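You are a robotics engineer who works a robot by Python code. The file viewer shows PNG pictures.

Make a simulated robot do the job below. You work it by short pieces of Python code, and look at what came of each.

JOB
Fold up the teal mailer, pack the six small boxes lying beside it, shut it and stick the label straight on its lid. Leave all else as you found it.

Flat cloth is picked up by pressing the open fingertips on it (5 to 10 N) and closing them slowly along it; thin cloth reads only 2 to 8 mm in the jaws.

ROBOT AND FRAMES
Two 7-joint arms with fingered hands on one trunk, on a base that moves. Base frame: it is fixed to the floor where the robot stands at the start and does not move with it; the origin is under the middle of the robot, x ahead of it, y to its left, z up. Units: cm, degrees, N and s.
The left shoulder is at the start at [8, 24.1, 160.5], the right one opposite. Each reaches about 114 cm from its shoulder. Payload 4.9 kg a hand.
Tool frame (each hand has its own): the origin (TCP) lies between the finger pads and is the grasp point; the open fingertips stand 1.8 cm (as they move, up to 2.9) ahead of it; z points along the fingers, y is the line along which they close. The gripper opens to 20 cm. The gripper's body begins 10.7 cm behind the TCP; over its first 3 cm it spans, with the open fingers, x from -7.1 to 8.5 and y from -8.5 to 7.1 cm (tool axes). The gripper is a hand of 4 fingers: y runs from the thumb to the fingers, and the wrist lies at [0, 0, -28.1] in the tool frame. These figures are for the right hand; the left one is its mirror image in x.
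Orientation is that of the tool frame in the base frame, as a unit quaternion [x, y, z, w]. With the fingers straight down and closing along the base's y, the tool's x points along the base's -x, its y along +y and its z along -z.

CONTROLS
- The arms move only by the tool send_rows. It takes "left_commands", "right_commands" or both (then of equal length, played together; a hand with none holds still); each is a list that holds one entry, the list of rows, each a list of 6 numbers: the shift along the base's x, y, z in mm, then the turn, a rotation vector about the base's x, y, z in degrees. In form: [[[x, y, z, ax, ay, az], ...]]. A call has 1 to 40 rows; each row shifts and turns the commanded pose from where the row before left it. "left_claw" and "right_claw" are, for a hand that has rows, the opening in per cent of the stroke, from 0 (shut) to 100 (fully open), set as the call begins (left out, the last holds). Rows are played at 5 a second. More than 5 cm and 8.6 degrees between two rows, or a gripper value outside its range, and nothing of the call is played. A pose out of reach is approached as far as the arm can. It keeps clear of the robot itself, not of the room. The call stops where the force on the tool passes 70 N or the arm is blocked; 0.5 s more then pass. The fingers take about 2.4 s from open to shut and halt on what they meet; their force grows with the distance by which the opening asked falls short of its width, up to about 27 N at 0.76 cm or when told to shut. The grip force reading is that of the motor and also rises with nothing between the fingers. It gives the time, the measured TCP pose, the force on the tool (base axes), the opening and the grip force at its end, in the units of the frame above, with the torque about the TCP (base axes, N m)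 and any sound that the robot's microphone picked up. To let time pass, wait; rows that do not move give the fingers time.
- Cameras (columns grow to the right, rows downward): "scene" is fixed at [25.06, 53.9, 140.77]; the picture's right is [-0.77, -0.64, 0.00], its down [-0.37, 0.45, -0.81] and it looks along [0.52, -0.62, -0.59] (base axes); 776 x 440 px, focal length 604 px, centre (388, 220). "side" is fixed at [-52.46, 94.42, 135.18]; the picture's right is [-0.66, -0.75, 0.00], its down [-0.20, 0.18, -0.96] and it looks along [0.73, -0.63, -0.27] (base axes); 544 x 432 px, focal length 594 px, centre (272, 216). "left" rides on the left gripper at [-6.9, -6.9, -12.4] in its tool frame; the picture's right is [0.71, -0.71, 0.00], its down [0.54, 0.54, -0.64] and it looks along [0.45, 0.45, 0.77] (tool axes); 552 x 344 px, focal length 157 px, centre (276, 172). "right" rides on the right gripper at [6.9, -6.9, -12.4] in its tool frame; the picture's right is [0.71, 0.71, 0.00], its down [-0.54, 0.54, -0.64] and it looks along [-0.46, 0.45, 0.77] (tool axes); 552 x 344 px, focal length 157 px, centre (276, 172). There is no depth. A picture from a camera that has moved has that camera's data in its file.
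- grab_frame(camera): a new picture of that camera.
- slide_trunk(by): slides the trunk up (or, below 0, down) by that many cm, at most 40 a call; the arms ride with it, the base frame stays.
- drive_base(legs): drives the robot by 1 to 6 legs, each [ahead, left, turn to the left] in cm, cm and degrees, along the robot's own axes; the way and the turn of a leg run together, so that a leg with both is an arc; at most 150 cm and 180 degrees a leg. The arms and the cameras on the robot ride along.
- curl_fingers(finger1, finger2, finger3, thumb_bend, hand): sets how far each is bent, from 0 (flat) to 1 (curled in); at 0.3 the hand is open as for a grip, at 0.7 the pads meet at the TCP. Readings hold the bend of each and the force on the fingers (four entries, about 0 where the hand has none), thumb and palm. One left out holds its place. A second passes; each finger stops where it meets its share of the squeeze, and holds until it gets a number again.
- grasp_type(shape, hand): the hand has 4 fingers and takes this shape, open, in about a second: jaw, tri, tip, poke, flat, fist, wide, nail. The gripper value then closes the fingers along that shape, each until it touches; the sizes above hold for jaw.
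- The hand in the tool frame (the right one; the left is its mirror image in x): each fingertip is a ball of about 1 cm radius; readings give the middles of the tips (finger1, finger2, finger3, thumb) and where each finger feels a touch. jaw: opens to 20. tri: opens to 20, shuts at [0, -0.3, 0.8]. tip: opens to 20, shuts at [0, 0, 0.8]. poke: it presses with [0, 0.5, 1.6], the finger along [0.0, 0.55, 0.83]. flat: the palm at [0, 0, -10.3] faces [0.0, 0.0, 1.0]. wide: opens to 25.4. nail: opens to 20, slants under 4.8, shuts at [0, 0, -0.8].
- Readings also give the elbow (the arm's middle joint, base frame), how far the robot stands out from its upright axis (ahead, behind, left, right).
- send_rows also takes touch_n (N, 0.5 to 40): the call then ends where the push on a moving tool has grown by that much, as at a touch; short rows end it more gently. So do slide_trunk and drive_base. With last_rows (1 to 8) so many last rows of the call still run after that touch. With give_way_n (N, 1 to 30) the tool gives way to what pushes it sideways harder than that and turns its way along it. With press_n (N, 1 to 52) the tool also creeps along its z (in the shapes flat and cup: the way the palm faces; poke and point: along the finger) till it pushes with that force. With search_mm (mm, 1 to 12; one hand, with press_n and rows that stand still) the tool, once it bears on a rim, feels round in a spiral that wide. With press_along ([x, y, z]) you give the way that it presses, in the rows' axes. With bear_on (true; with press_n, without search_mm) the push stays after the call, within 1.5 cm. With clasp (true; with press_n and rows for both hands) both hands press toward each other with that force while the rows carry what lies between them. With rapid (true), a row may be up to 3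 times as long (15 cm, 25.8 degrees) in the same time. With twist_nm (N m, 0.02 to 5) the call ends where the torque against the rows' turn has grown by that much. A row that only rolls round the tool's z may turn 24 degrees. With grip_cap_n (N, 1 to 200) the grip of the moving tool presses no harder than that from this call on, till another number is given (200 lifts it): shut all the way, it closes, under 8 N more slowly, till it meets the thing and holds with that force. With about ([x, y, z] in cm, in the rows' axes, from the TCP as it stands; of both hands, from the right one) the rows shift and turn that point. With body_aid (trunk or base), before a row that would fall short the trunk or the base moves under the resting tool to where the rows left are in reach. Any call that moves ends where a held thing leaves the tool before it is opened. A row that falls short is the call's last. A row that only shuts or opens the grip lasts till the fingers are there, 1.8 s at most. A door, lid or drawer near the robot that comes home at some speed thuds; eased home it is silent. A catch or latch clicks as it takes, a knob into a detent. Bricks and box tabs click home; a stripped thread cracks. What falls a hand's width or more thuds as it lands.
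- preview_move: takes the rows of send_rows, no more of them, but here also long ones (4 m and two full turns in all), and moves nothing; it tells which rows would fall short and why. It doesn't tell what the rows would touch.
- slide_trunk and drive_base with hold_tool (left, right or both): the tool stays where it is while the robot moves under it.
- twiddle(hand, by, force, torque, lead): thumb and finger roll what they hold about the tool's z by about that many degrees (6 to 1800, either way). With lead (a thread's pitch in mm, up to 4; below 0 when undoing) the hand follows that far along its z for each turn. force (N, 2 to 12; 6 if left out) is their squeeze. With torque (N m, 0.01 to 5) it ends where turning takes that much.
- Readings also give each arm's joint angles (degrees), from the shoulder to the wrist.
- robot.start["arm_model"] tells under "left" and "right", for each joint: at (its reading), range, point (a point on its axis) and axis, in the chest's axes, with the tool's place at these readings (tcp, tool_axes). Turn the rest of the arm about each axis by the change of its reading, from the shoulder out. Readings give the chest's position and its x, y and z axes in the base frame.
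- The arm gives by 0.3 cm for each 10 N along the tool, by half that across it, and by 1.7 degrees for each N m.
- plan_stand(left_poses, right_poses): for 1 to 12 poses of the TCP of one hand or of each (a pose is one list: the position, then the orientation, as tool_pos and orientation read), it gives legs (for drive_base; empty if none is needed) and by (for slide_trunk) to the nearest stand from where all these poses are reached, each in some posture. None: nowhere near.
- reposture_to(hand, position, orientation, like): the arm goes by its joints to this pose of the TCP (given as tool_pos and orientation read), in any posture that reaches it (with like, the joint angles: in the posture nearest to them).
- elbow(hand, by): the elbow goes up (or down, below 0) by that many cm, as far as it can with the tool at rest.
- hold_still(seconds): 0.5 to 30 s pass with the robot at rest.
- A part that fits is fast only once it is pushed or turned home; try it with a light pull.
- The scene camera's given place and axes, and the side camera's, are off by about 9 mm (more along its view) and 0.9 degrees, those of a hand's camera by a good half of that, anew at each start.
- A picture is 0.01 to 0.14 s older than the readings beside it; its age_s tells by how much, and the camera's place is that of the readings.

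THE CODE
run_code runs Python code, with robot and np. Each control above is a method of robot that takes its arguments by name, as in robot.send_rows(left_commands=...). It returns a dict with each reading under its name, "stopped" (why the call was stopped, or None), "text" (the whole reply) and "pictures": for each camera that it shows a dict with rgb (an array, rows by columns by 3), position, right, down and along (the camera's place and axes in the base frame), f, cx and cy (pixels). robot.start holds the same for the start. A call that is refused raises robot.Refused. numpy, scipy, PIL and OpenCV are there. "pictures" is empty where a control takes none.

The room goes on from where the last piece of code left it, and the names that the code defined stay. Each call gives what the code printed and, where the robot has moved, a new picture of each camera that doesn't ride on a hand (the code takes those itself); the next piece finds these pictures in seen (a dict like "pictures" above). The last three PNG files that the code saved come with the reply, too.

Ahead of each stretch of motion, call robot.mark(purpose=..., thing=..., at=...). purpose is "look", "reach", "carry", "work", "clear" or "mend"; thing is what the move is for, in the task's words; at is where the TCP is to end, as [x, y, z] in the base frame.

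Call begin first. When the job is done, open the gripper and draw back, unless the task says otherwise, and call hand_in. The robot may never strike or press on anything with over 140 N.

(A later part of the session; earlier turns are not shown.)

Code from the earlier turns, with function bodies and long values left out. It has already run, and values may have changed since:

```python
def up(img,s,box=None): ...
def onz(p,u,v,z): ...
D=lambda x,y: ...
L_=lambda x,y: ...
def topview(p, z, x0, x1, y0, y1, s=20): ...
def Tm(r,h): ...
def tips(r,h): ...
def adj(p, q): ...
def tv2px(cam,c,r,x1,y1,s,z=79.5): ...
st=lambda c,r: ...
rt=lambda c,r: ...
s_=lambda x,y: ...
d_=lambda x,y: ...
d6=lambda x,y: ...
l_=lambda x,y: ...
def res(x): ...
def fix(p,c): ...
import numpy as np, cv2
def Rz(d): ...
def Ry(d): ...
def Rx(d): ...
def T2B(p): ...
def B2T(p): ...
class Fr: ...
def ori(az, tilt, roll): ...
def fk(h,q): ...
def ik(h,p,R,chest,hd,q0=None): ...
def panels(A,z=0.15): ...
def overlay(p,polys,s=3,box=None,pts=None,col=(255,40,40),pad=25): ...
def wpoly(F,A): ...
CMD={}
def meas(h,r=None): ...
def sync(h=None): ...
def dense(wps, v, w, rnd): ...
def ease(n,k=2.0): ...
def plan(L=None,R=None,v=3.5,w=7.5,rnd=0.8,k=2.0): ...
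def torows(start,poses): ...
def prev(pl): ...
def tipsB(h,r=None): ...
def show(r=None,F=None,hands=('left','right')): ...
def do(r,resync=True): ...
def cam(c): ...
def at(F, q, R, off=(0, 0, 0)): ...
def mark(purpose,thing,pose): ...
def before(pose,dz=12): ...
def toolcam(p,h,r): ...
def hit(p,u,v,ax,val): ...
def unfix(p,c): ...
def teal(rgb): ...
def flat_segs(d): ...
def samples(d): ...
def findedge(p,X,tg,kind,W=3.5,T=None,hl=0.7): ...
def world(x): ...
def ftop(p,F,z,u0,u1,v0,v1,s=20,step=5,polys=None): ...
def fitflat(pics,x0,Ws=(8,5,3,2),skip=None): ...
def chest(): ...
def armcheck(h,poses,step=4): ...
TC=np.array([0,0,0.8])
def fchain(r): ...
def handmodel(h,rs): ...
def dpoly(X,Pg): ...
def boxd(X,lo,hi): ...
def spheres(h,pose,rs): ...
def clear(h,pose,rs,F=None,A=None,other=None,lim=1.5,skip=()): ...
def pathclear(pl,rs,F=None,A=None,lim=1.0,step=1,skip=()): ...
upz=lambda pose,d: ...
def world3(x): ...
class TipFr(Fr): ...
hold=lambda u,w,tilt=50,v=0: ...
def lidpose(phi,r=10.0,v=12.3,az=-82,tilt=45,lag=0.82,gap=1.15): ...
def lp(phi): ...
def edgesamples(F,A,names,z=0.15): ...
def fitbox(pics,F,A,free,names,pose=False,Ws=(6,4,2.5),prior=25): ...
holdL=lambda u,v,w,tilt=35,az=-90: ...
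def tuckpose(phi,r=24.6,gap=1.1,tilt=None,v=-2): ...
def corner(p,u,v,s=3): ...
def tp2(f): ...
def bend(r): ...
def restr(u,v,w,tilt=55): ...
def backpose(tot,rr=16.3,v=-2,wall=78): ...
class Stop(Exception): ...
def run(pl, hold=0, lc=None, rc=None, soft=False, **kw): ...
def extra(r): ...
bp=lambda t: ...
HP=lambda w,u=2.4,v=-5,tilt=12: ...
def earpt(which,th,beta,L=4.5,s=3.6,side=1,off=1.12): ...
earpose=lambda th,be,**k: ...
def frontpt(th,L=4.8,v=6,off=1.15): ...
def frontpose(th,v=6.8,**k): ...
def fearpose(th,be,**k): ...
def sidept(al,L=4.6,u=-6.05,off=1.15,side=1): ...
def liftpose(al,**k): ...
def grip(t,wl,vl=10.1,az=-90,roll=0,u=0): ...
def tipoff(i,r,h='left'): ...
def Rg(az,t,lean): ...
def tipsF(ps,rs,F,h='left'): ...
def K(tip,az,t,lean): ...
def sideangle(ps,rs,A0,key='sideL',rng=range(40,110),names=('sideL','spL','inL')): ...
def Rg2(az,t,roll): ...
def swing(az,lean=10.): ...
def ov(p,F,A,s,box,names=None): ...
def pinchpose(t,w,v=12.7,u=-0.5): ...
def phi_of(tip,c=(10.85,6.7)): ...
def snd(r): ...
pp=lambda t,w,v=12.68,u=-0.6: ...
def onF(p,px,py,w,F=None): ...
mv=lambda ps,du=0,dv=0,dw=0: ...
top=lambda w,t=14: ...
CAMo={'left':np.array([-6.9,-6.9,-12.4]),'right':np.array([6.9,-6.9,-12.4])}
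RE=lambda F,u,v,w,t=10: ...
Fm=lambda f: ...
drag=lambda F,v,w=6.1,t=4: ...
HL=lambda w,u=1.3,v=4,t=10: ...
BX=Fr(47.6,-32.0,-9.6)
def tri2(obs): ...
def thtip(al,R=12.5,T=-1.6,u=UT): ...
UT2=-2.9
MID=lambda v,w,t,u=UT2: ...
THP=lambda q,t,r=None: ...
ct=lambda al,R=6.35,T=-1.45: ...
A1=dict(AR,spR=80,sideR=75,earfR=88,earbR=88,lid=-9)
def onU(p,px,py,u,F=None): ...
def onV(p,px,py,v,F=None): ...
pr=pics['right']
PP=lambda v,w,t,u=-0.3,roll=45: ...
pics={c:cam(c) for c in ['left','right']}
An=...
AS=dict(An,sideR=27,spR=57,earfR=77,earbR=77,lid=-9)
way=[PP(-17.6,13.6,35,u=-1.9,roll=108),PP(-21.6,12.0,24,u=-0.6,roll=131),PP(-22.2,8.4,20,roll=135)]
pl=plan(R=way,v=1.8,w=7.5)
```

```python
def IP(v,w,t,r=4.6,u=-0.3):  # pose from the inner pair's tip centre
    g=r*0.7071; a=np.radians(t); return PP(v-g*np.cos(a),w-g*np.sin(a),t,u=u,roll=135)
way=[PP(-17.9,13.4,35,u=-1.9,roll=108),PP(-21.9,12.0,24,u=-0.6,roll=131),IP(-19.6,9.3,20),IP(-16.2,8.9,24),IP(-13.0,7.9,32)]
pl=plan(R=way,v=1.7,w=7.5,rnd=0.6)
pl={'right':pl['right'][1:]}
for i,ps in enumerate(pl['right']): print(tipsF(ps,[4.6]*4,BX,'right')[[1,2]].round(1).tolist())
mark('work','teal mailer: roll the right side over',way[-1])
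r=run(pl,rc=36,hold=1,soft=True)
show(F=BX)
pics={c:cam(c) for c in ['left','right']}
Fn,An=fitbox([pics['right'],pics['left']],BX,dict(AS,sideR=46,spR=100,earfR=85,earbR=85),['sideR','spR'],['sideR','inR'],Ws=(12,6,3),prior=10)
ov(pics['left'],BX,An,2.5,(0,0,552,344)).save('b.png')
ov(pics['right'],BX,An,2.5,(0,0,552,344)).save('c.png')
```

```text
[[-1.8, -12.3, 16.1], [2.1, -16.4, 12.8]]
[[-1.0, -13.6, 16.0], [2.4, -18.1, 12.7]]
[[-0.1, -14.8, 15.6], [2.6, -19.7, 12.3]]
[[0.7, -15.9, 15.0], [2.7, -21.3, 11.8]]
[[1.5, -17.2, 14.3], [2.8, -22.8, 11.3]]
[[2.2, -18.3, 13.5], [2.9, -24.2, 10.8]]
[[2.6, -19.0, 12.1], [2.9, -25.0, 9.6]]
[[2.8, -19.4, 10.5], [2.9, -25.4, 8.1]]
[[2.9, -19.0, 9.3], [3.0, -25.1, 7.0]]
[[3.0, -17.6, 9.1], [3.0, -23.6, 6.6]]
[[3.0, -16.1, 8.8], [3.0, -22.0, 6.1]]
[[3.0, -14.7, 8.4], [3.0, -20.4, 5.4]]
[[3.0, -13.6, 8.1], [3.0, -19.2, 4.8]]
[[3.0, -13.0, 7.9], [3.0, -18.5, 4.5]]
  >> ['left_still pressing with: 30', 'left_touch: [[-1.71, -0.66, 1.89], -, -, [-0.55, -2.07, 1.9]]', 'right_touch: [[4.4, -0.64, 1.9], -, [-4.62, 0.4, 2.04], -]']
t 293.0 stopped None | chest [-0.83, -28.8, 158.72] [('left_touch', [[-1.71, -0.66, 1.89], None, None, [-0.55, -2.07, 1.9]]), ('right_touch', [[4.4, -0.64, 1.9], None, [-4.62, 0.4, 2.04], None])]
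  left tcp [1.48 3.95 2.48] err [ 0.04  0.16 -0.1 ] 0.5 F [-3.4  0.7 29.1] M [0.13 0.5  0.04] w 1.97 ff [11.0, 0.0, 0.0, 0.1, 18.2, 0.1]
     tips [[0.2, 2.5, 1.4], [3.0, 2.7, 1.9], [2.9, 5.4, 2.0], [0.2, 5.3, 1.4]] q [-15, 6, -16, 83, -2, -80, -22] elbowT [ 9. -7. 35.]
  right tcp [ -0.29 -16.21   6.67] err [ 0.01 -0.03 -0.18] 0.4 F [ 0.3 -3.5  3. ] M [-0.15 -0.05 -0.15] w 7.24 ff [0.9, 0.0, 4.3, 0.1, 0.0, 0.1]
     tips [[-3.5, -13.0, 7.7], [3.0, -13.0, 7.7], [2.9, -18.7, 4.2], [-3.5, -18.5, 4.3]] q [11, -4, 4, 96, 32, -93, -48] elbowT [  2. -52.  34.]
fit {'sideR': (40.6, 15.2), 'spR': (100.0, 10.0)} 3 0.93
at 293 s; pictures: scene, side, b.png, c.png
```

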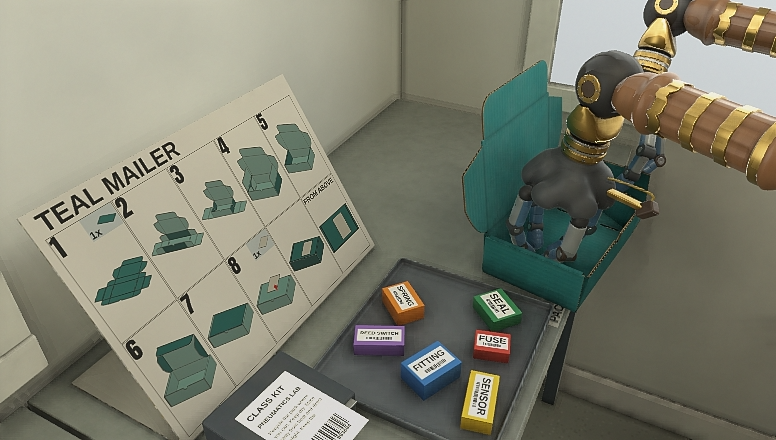

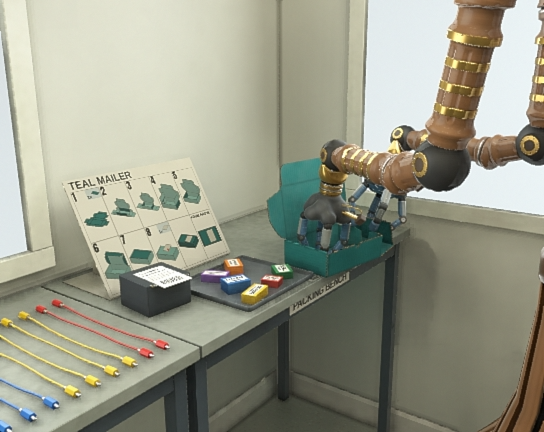

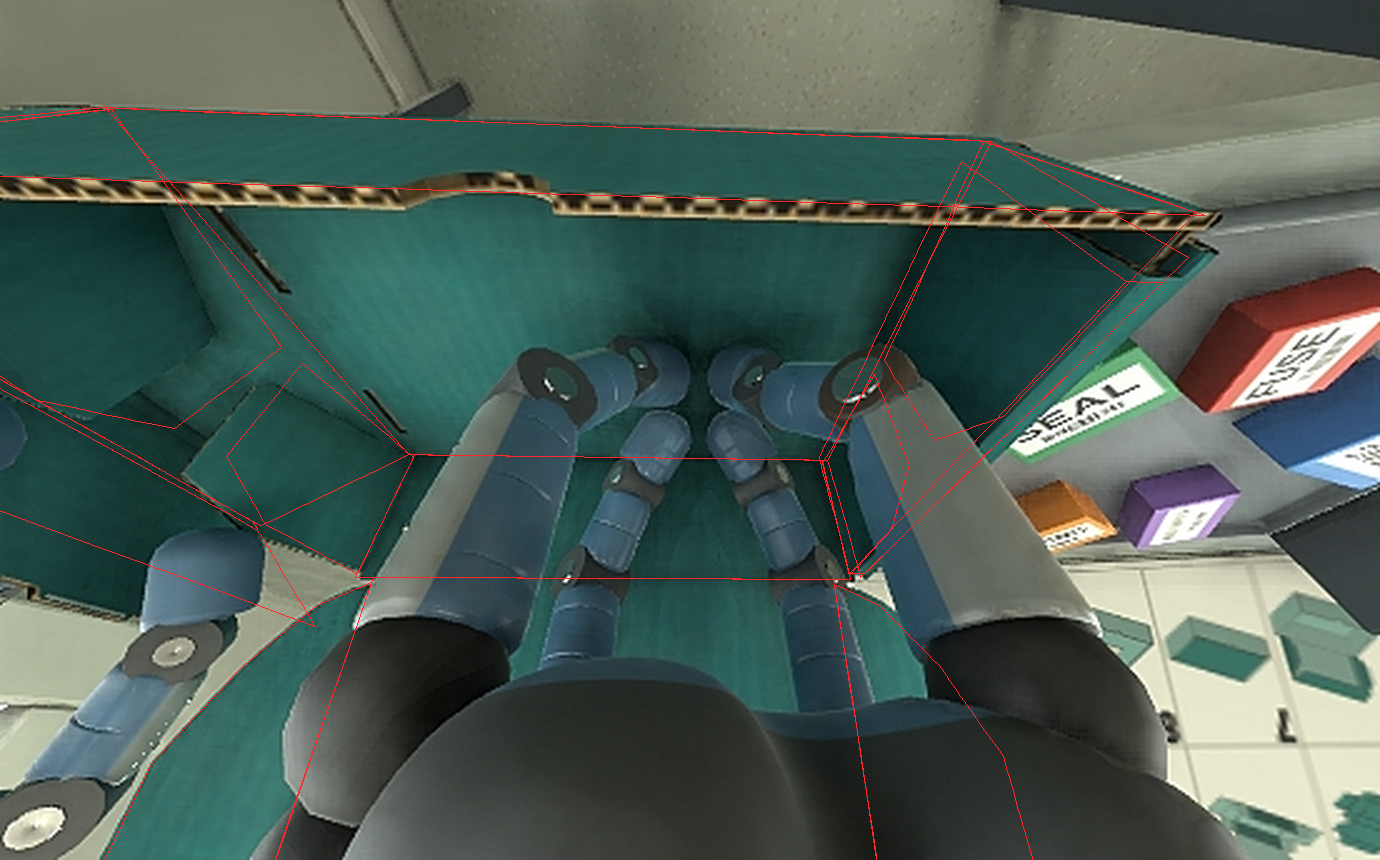

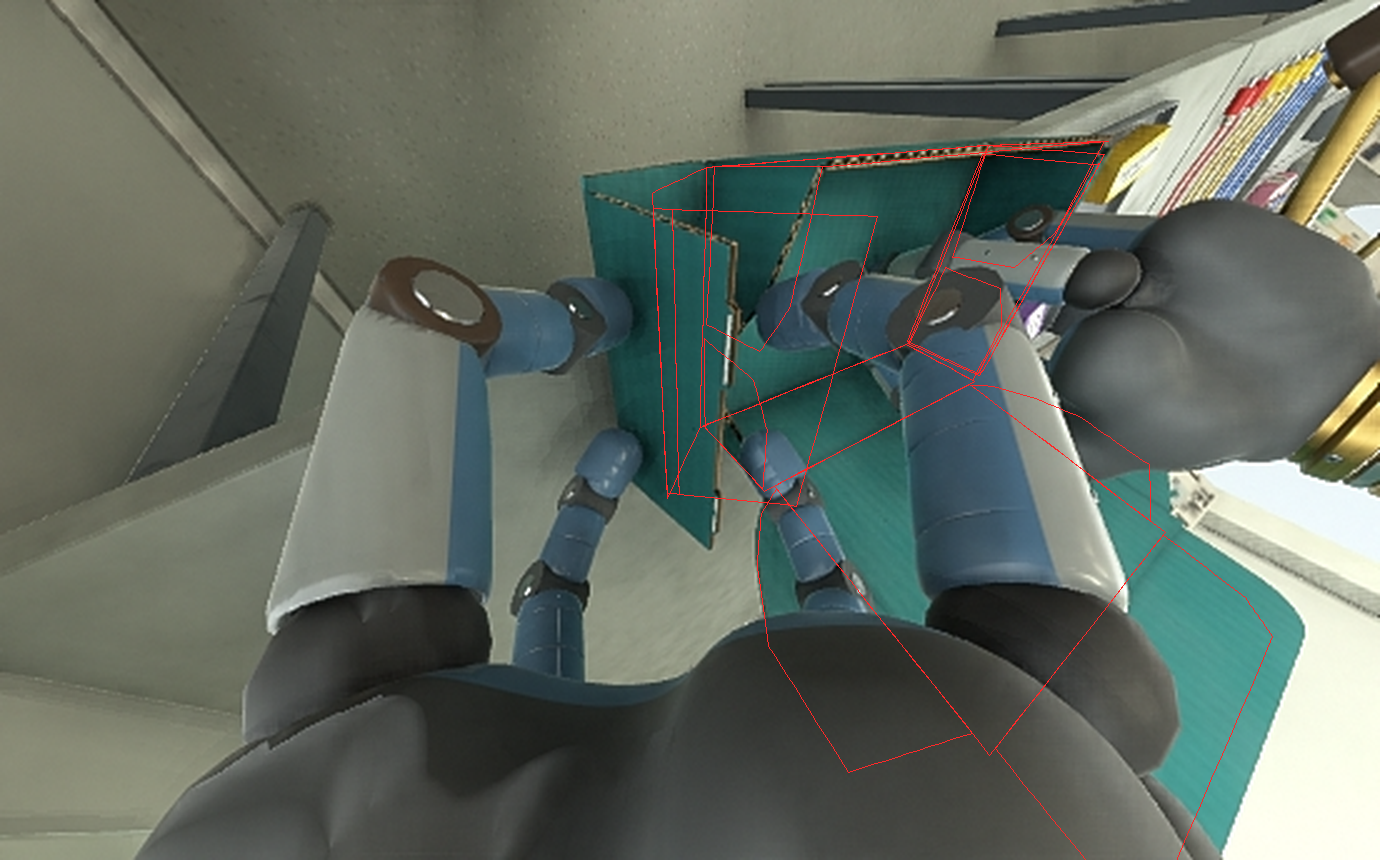

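```python
pr=pics['right']
print(onU(pr,584/2.5-.5,177/2.5-.5,-7.39).round(2),onU(pr,735/2.5-.5,243/2.5-.5,-6.95).round(2),onU(pr,711/2.5-.5,547/2.5-.5,6.95).round(2))
Fn,An=fitbox([pics['right'],pics['left']],BX,dict(AS,sideR=18,spR=88,earfR=68,earbR=68),['sideR','spR','earfR','earbR'],['sideR','inR','earfR','earbR'],Ws=(8,5,3),prior=10)
ov(pics['left'],BX,An,2.5,(0,0,552,344)).save('b.png')
ov(pics['right'],BX,An,2.5,(0,0,552,344)).save('c.png')
```

```text
[ -7.39 -17.09   0.16] [ -6.95 -16.53   8.92] [  6.95 -16.31   8.48]
fit {'sideR': (14.9, 0.5), 'spR': (85.5, 0.9), 'earfR': (68.9, 1.6), 'earbR': (70.1, 4.0)} 32 0.72
at 293 s; pictures: b.png, c.png
```

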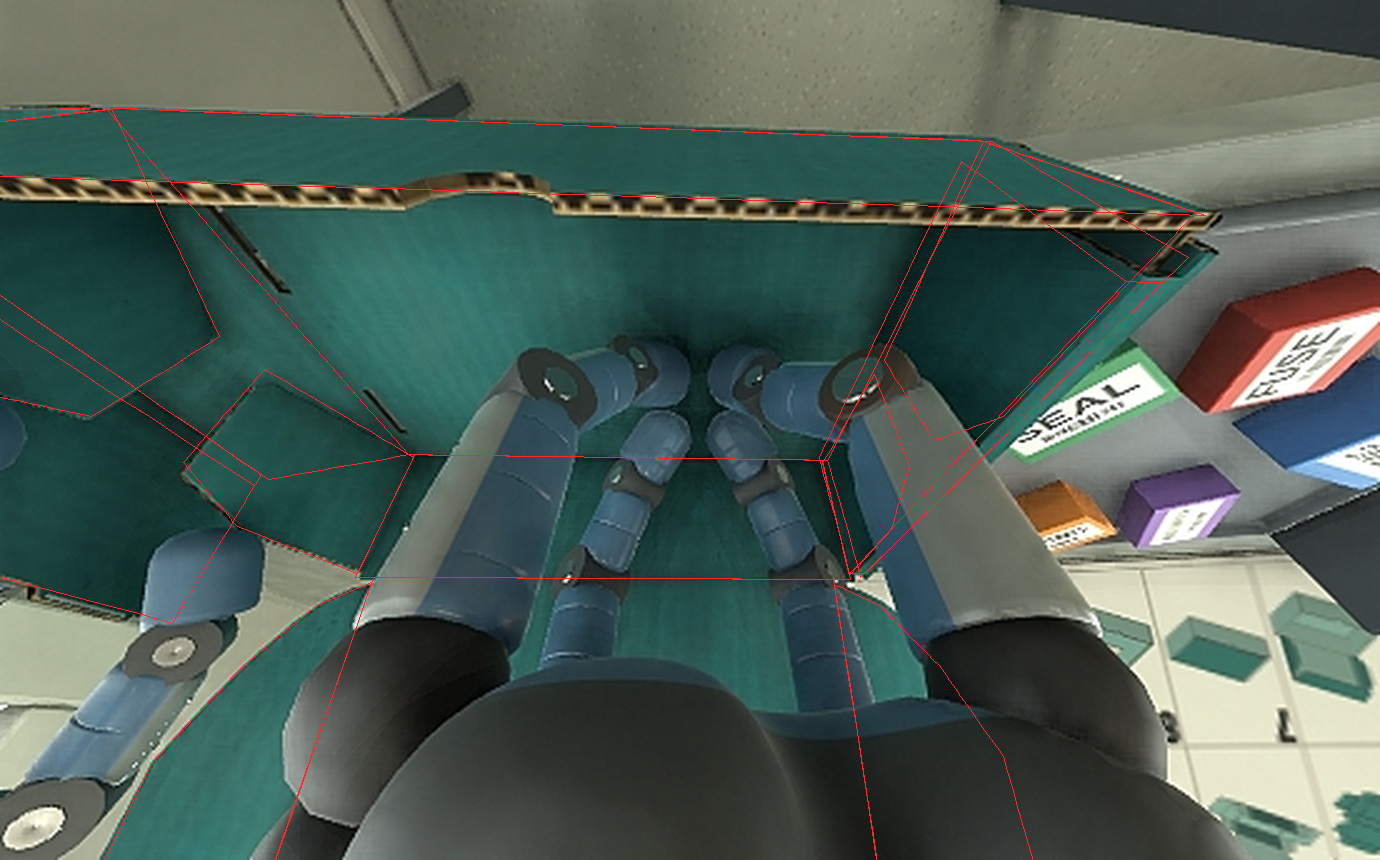

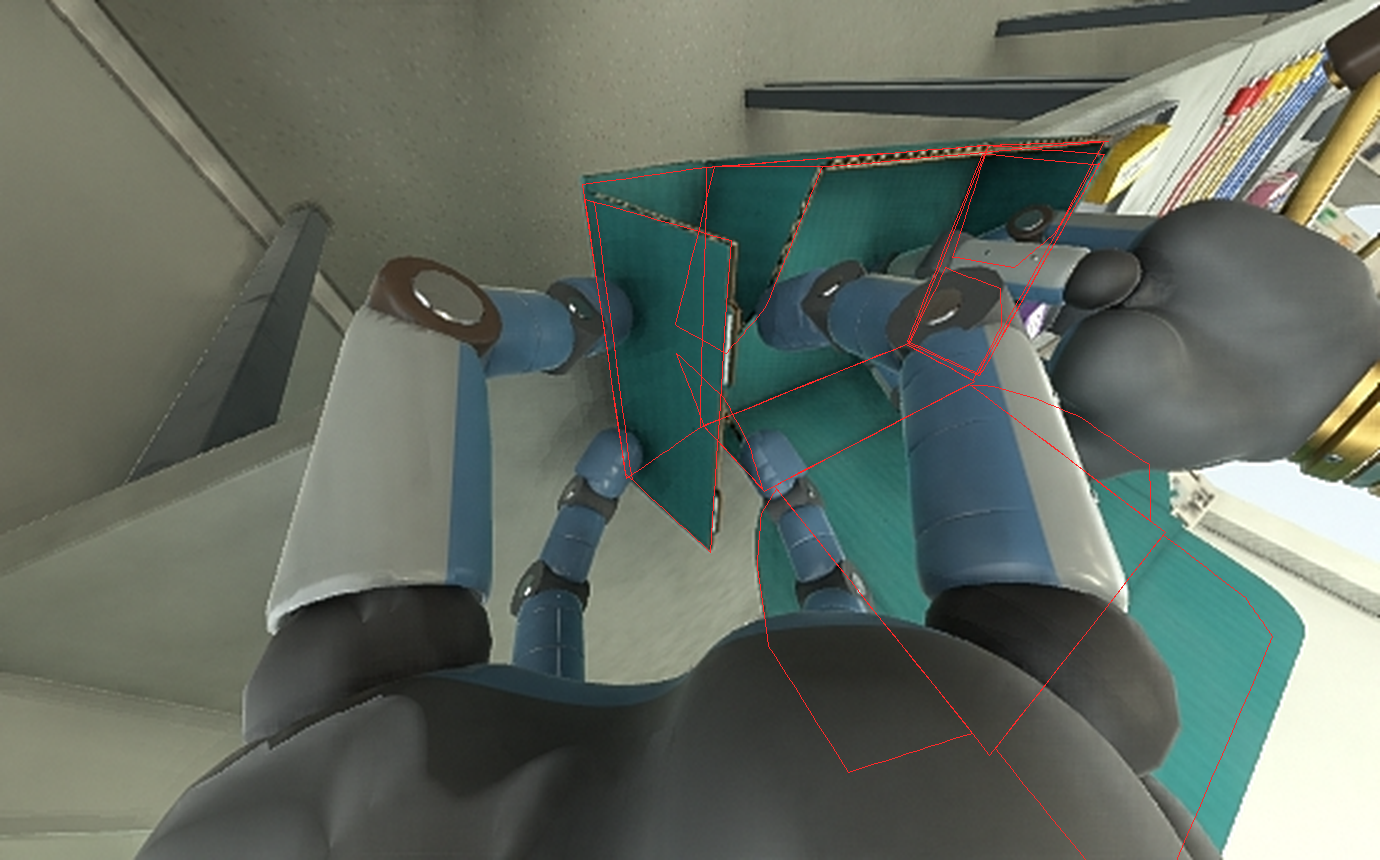

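```python
def OP(v,w,t,r=4.6,u=-0.3):  # pose from the outer pair's tip centre
    g=r*0.7071; a=np.radians(t); return PP(v+g*np.cos(a),w+g*np.sin(a),t,u=u,roll=135)
def wallpt(al,R=6.2,T=-1.15): return thtip(al,R,T)[1:]
way=[OP(-20.5,4.3,29),OP(-20.6,1.55,25),OP(-18.9,1.3,25),OP(*wallpt(21),25),OP(*wallpt(30),26),OP(*wallpt(38,6.1),30),OP(*wallpt(46,6.0),35)]
pl=plan(R=way,v=1.1,w=6,rnd=0.4)
for ps in pl['right']: print(tipsF(ps,[4.6]*4,BX,'right')[[1,2]].round(1).tolist(),clear('right',ps,[4.6]*4,BX,dict(An,spR=57),other=(CMD['left'],[2]*4),lim=0.4,skip=('inR','spR','sideR')))
mark('mend','teal mailer: right side wall (lift by its corner, ears in)',way[-1])
r=run(pl,hold=1,soft=True)
show(F=BX)
pics={c:cam(c) for c in ['left','right']}
Fn,An=fitbox([pics['right'],pics['left']],BX,dict(AS,sideR=46,spR=55,earfR=88,earbR=88),['sideR','spR'],['sideR','inR'],Ws=(12,6,3),prior=10)
ov(pics['left'],BX,An,2.5,(0,0,552,344)).save('b.png')
ov(pics['right'],BX,An,2.5,(0,0,552,344)).save('c.png')
```

```text
[[3.0, -13.4, 7.8], [3.0, -18.9, 4.4]] {'earfR': (0.3, 'f1tip')}
[[3.0, -14.2, 7.6], [3.0, -19.8, 4.4]] {}
[[3.0, -14.8, 7.0], [3.0, -20.5, 3.9]] {}
[[3.0, -14.8, 5.9], [3.0, -20.5, 3.0]] {}
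[[3.0, -14.7, 4.8], [3.0, -20.6, 2.0]] {}
[[3.0, -14.2, 4.2], [3.0, -20.1, 1.5]] {'table': (0.4, 'f3tip'), 'earbR': (0.1, 'f2tip'), 'earfR': (0.2, 'f1tip')}
[[3.0, -13.2, 4.1], [3.0, -19.1, 1.3]] {'table': (0.3, 'f3tip'), 'earbR': (-0.8, 'f2tip'), 'earfR': (-0.7, 'f1tip')}
[[3.0, -12.2, 4.0], [3.0, -18.1, 1.3]] {'table': (0.2, 'f3tip'), 'earbR': (-0.7, 'f2dist'), 'earfR': (-0.8, 'f1dist')}
[[3.0, -11.7, 4.7], [3.0, -17.5, 1.9]] {'earbR': (-0.2, 'f2dist'), 'earfR': (-0.3, 'f1dist')}
[[3.0, -11.4, 5.9], [3.0, -17.1, 2.7]] {'earbR': (0.1, 'f2dist'), 'earfR': (0.1, 'f1dist')}
[[3.0, -11.2, 6.9], [3.0, -16.7, 3.3]] {}
[[3.0, -11.1, 7.4], [3.0, -16.5, 3.6]] {}
  >> ['left_still pressing with: 30', 'left_touch: [[-1.79, -0.63, 1.91], -, -, [-0.6, -1.91, 1.94]]', 'right_touch: [[4.73, 0.03, 1.78], [-0.19, 4.93, 1.65], [-4.04, 0.55, 0.54], [0.59, -3.99, 0.73]]']
t 296.1 stopped None | chest [-0.79, -28.77, 158.72] [('left_touch', [[-1.79, -0.63, 1.91], None, None, [-0.6, -1.91, 1.94]]), ('right_touch', [[4.73, 0.03, 1.78], [-0.19, 4.93, 1.65], [-4.04, 0.55, 0.54], [0.59, -3.99, 0.73]])]
  left tcp [1.51 3.92 2.48] err [ 0.07  0.14 -0.1 ] 0.4 F [-3.1  0.  29.4] M [0.09 0.51 0.  ] w 2.01 ff [11.5, 0.1, 0.0, 0.0, 17.3, 0.0]
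     tips [[0.3, 2.5, 1.4], [3.0, 2.7, 1.9], [2.9, 5.4, 2.0], [0.3, 5.2, 1.4]] q [-15, 6, -16, 83, -2, -80, -22] elbowT [ 9. -7. 35.]
  right tcp [ -0.21 -14.12   6.  ] err [ 0.09  0.15 -0.16] 0.4 F [ 0.1 -1.8 -0.1] M [ 0.03 -0.    0.03] w 7.12 ff [0.7, 0.6, 0.7, 0.0, 0.8, 0.0]
     tips [[-3.4, -10.8, 7.0], [3.0, -10.9, 7.1], [3.0, -16.4, 3.4], [-3.4, -16.3, 3.5]] q [10, -4, 3, 93, 35, -92, -49] elbowT [  2. -52.  34.]
fit {'sideR': (44.1, 0.3), 'spR': (54.1, 1.2)} 22 0.48
at 296 s; pictures: scene, side, b.png, c.png
```

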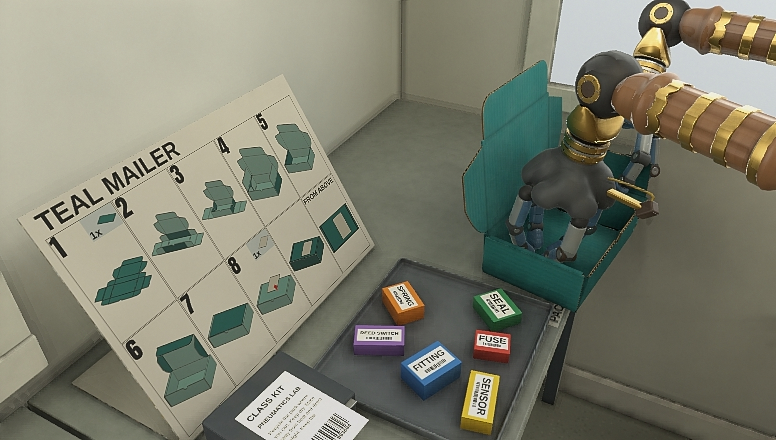

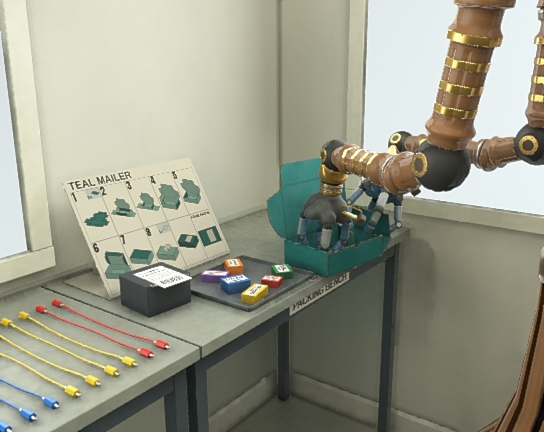

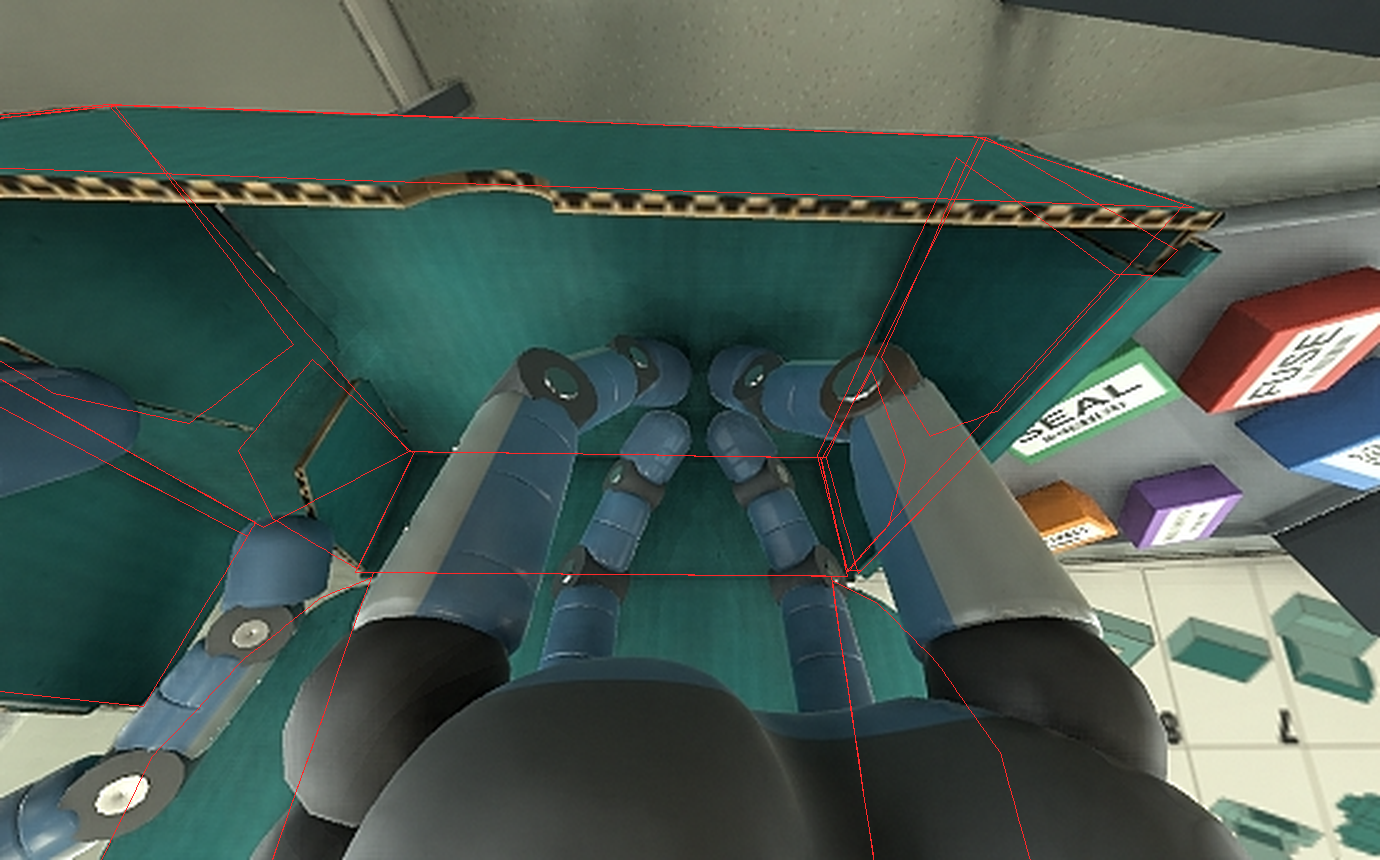

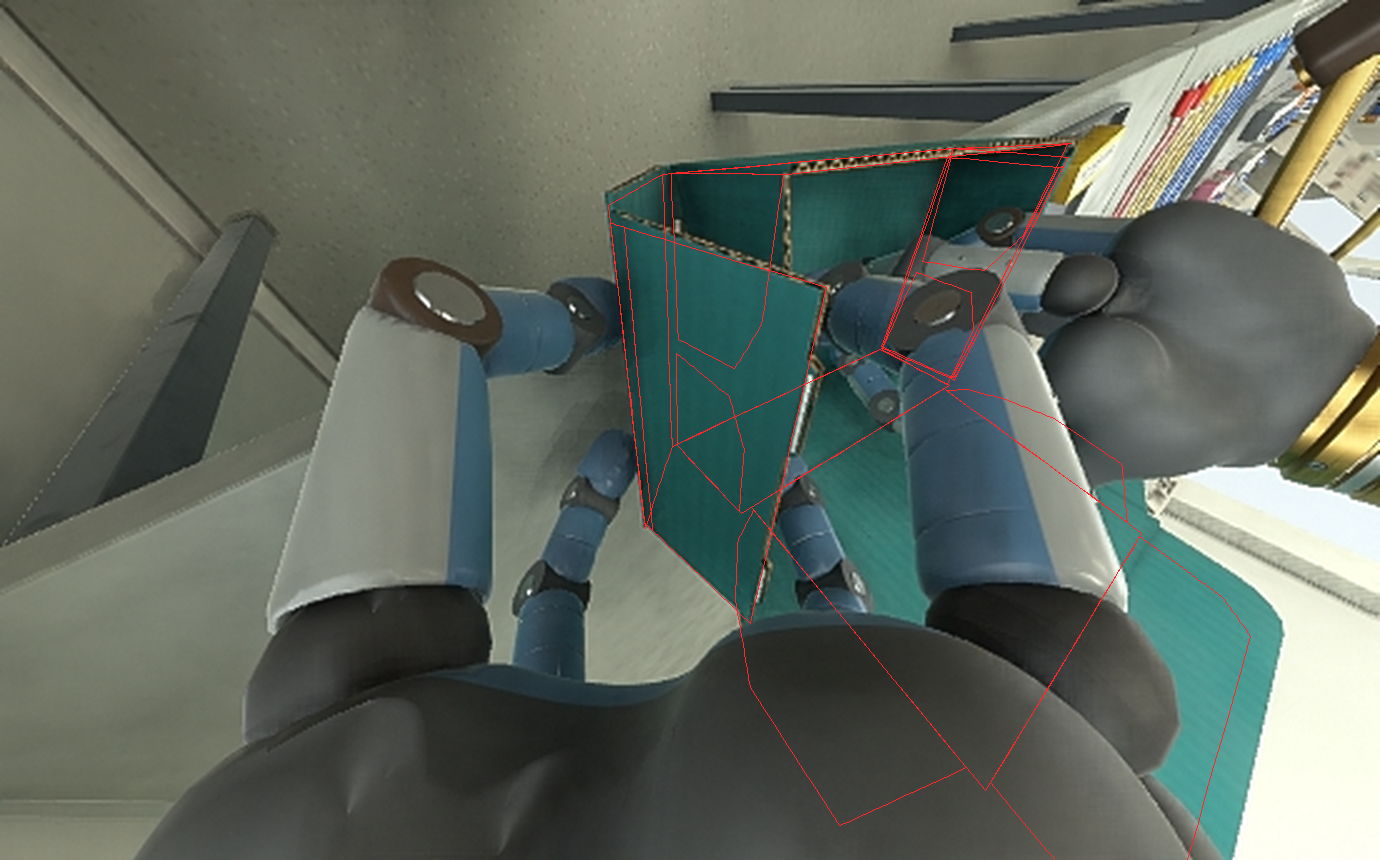

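```python
seq=[OP(*wallpt(48,6.0),37,r=6.2),OP(*wallpt(53,6.0),40,r=7),OP(*wallpt(59,5.9),43,r=7),OP(*wallpt(66,5.9),46,r=7),OP(*wallpt(73,5.9),48.5,r=7),OP(*wallpt(79,5.9),50,r=7),OP(*wallpt(84,5.9),51,r=7),OP(*wallpt(87.5,5.9),51,r=7),OP(*wallpt(89,5.9),51,r=7)]
for ps,al in zip(seq,(48,53,59,66,73,79,84,87.5,89)): print(tipsF(ps,[7]*4,BX,'right')[[1,2]].round(1).tolist(),clear('right',ps,[7]*4,BX,dict(An,sideR=al,spR=54,lid=-9),other=(CMD['left'],[2]*4),lim=1.0,skip=('spR','sideR')))
armcheck('right',seq,4)
```

```text
[[4.6, -8.9, 9.4], [4.6, -16.8, 3.5]] {}
[[4.6, -8.4, 10.6], [4.6, -16.0, 4.2]] {'inR': (0.8, 'thdist')}
[[4.6, -8.3, 11.3], [4.6, -15.5, 4.6]] {'inR': (0.9, 'thtip')}
[[4.6, -8.1, 12.2], [4.6, -14.9, 5.0]] {'inR': (0.9, 'thtip')}
[[4.6, -7.7, 12.8], [4.6, -14.3, 5.4]] {'inR': (0.6, 'f2tip')}
[[4.6, -7.4, 13.3], [4.6, -13.7, 5.7]] {'inR': (0.6, 'f2tip')}
[[4.6, -7.0, 13.6], [4.6, -13.2, 5.9]] {'earbR': (0.9, 'f3tip'), 'earfR': (0.9, 'thtip'), 'inR': (0.9, 'f3tip')}
[[4.6, -6.7, 13.7], [4.6, -12.9, 6.0]] {'earbR': (0.5, 'f3tip'), 'earfR': (0.5, 'thtip'), 'inR': (0.9, 'f3tip')}
[[4.6, -6.5, 13.7], [4.6, -12.7, 6.0]] {'earbR': (0.4, 'f3tip'), 'earfR': (0.4, 'thtip'), 'inR': (0.9, 'f3tip')}
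r [ 45. -45.   7.] [ 10.  -4.   3.  93.  37. -92. -48.] 0.0 elbow [  2. -52.  34.] wrist [ 42. -62.  30.]
r [ 45. -43.  10.] [ 12.  -3.   4.  91.  48. -94. -51.] 0.0 elbow [  2. -53.  34.] wrist [ 42. -64.  28.]
r [ 46. -42.  10.] [ 12.  -3.   4.  91.  51. -93. -51.] 0.0 elbow [  2. -52.  34.] wrist [ 42. -64.  28.]
r [ 46. -42.  10.] [ 12.  -3.   4.  91.  51. -93. -51.] 0.0 elbow [  2. -52.  34.] wrist [ 42. -64.  28.]
at 296 s; pictures: none, as the robot has not moved
```

```python
mark('work','teal mailer: raise the right side wall upright',seq[-1])
r=run({'right':seq},rc=60,hold=1,soft=True)
show(F=BX)
pics={c:cam(c) for c in ['left','right']}
Fn,An=fitbox([pics['right'],pics['left']],BX,dict(AS,sideR=86,spR=54,earfR=89,earbR=89),['sideR','spR'],['sideR','inR'],Ws=(12,6,3),prior=10)
ov(pics['left'],BX,An,2.5,(0,0,552,344)).save('b.png')
ov(pics['right'],BX,An,2.5,(0,0,552,344)).save('c.png')
```

```text
>> ['left_still pressing with: 30', 'left_touch: [[-1.78, -0.59, 1.85], -, -, [-0.64, -1.96, 1.85]]', 'right_touch: [-, -, [-7.56, 0.53, 2.06], -]']
t 298.6 stopped None | chest [-0.79, -28.77, 158.71] [('left_touch', [[-1.78, -0.59, 1.85], None, None, [-0.64, -1.96, 1.85]]), ('right_touch', [None, None, [-7.56, 0.53, 2.06], None])]
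  left tcp [1.49 3.96 2.48] err [ 0.05  0.17 -0.1 ] 0.5 F [-3.7  0.3 29.7] M [ 0.13  0.5  -0.04] w 1.94 ff [9.8, 0.0, 0.0, 0.0, 19.4, 0.0]
     tips [[0.2, 2.5, 1.4], [3.0, 2.7, 1.9], [2.9, 5.4, 2.0], [0.2, 5.3, 1.4]] q [-15, 6, -16, 83, -2, -80, -22] elbowT [ 9. -7. 35.]
  right tcp [ -0.27 -10.19  10.18] err [ 0.03  0.05 -0.17] 0.4 F [ 1.6 -2.6 -0.1] M [-0.07 -0.02 -0.06] w 12.21 ff [0.0, 0.0, 1.8, 0.0, 0.3, 0.1]
     tips [[-5.2, -6.4, 13.5], [4.7, -6.4, 13.5], [4.8, -12.8, 5.6], [-5.2, -12.7, 5.9]] q [12, -4, 4, 91, 51, -93, -51] elbowT [  2. -52.  34.]
fit {'sideR': (87.0, 0.8), 'spR': (54.0, 10.0)} 11 1.17
at 299 s; pictures: scene, side, b.png, c.png
```

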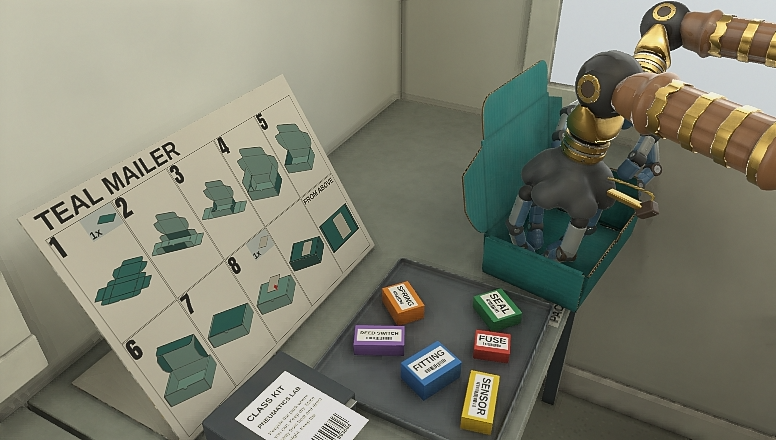

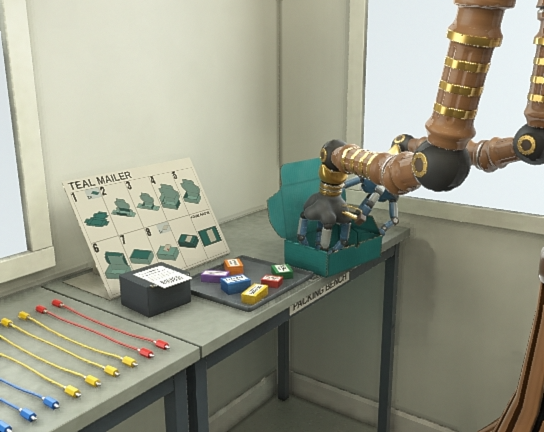

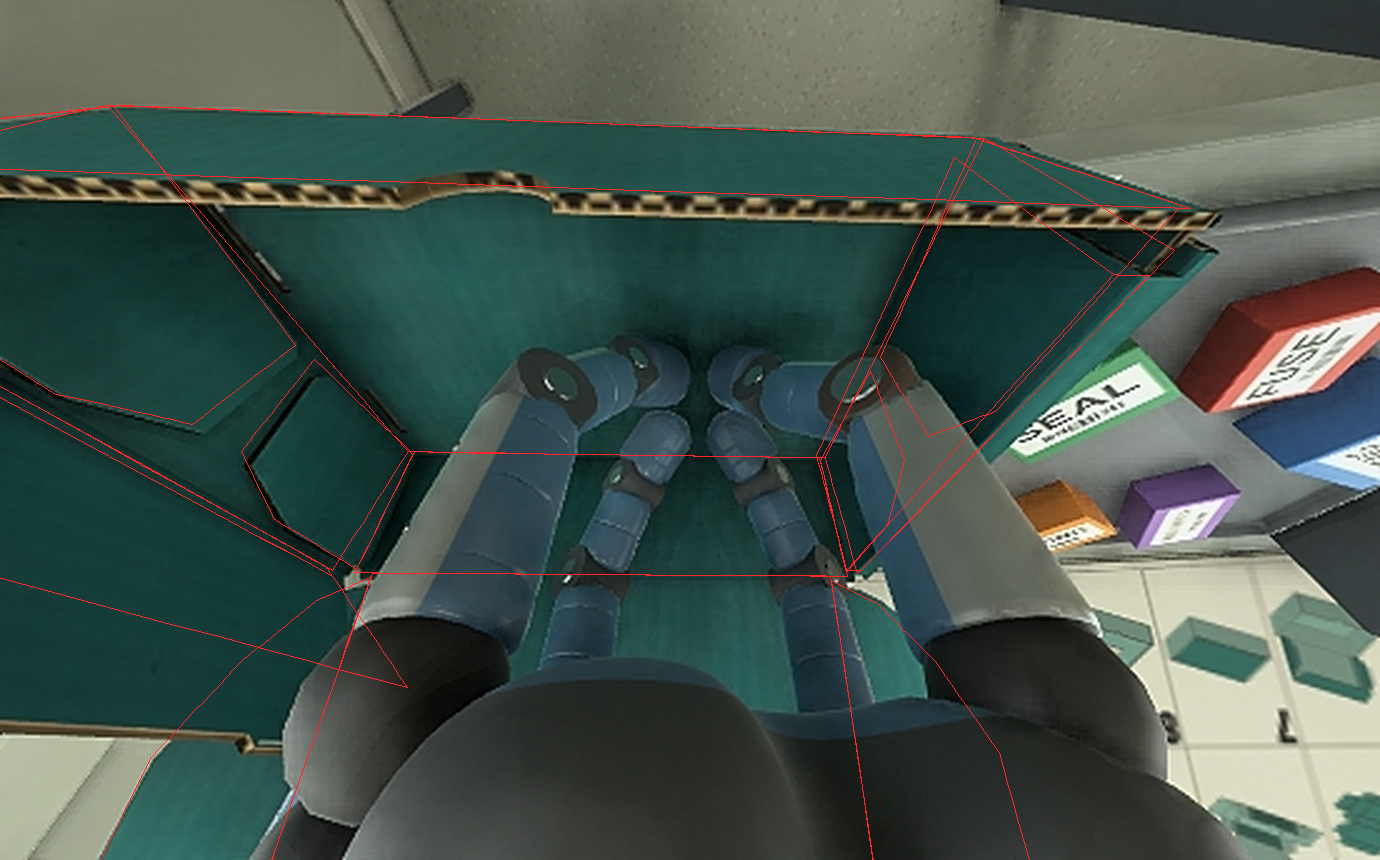

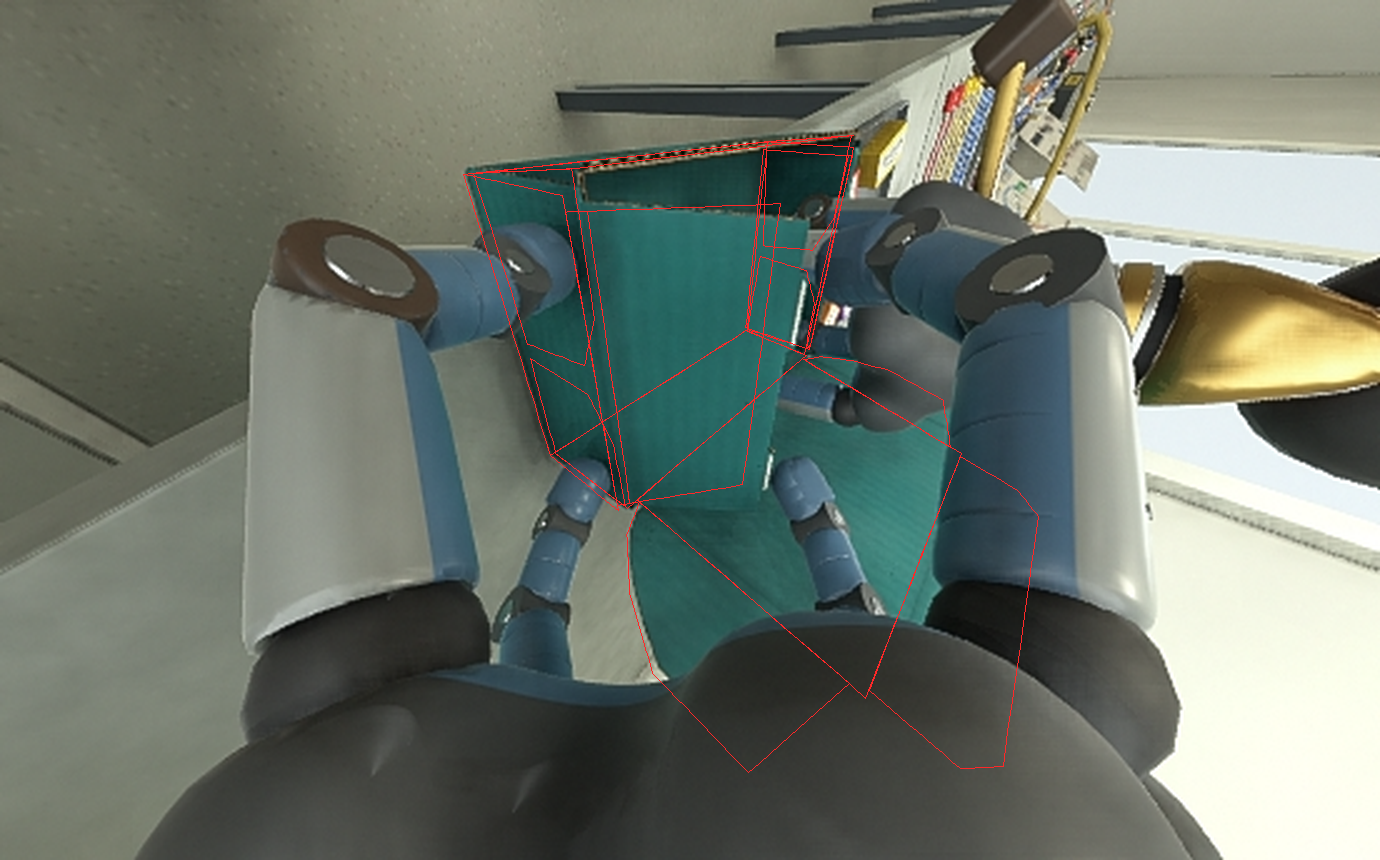

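```python
pr=pics['right']
print(onU(pr,808/2.5-.5,220/2.5-.5,-6.95).round(2),onU(pr,762/2.5-.5,512/2.5-.5,6.95).round(2))
Fn,An=fitbox([pics['right'],pics['left']],BX,dict(AS,sideR=87,spR=36,earfR=90,earbR=90),['sideR','spR'],['sideR','inR'],Ws=(8,5,3),prior=10)
print(np.round(panels(An)['inR'],2))
up(pr['rgb'],6,(200,50,400,230)).save('a.png')
ov(pics['left'],BX,An,2.5,(0,0,552,344)).save('b.png')
```

```text
[-6.95 -7.98 12.82] [ 6.95 -7.36 12.87]
fit {'sideR': (87.4, 0.8), 'spR': (34.1, 1.3)} 13 1.09
[[  6.95 -11.43   7.2 ]
 [  6.95  -8.11  12.61]
 [ -6.95  -8.11  12.61]
 [ -6.95 -11.43   7.2 ]]
at 299 s; pictures: a.png, b.png
```

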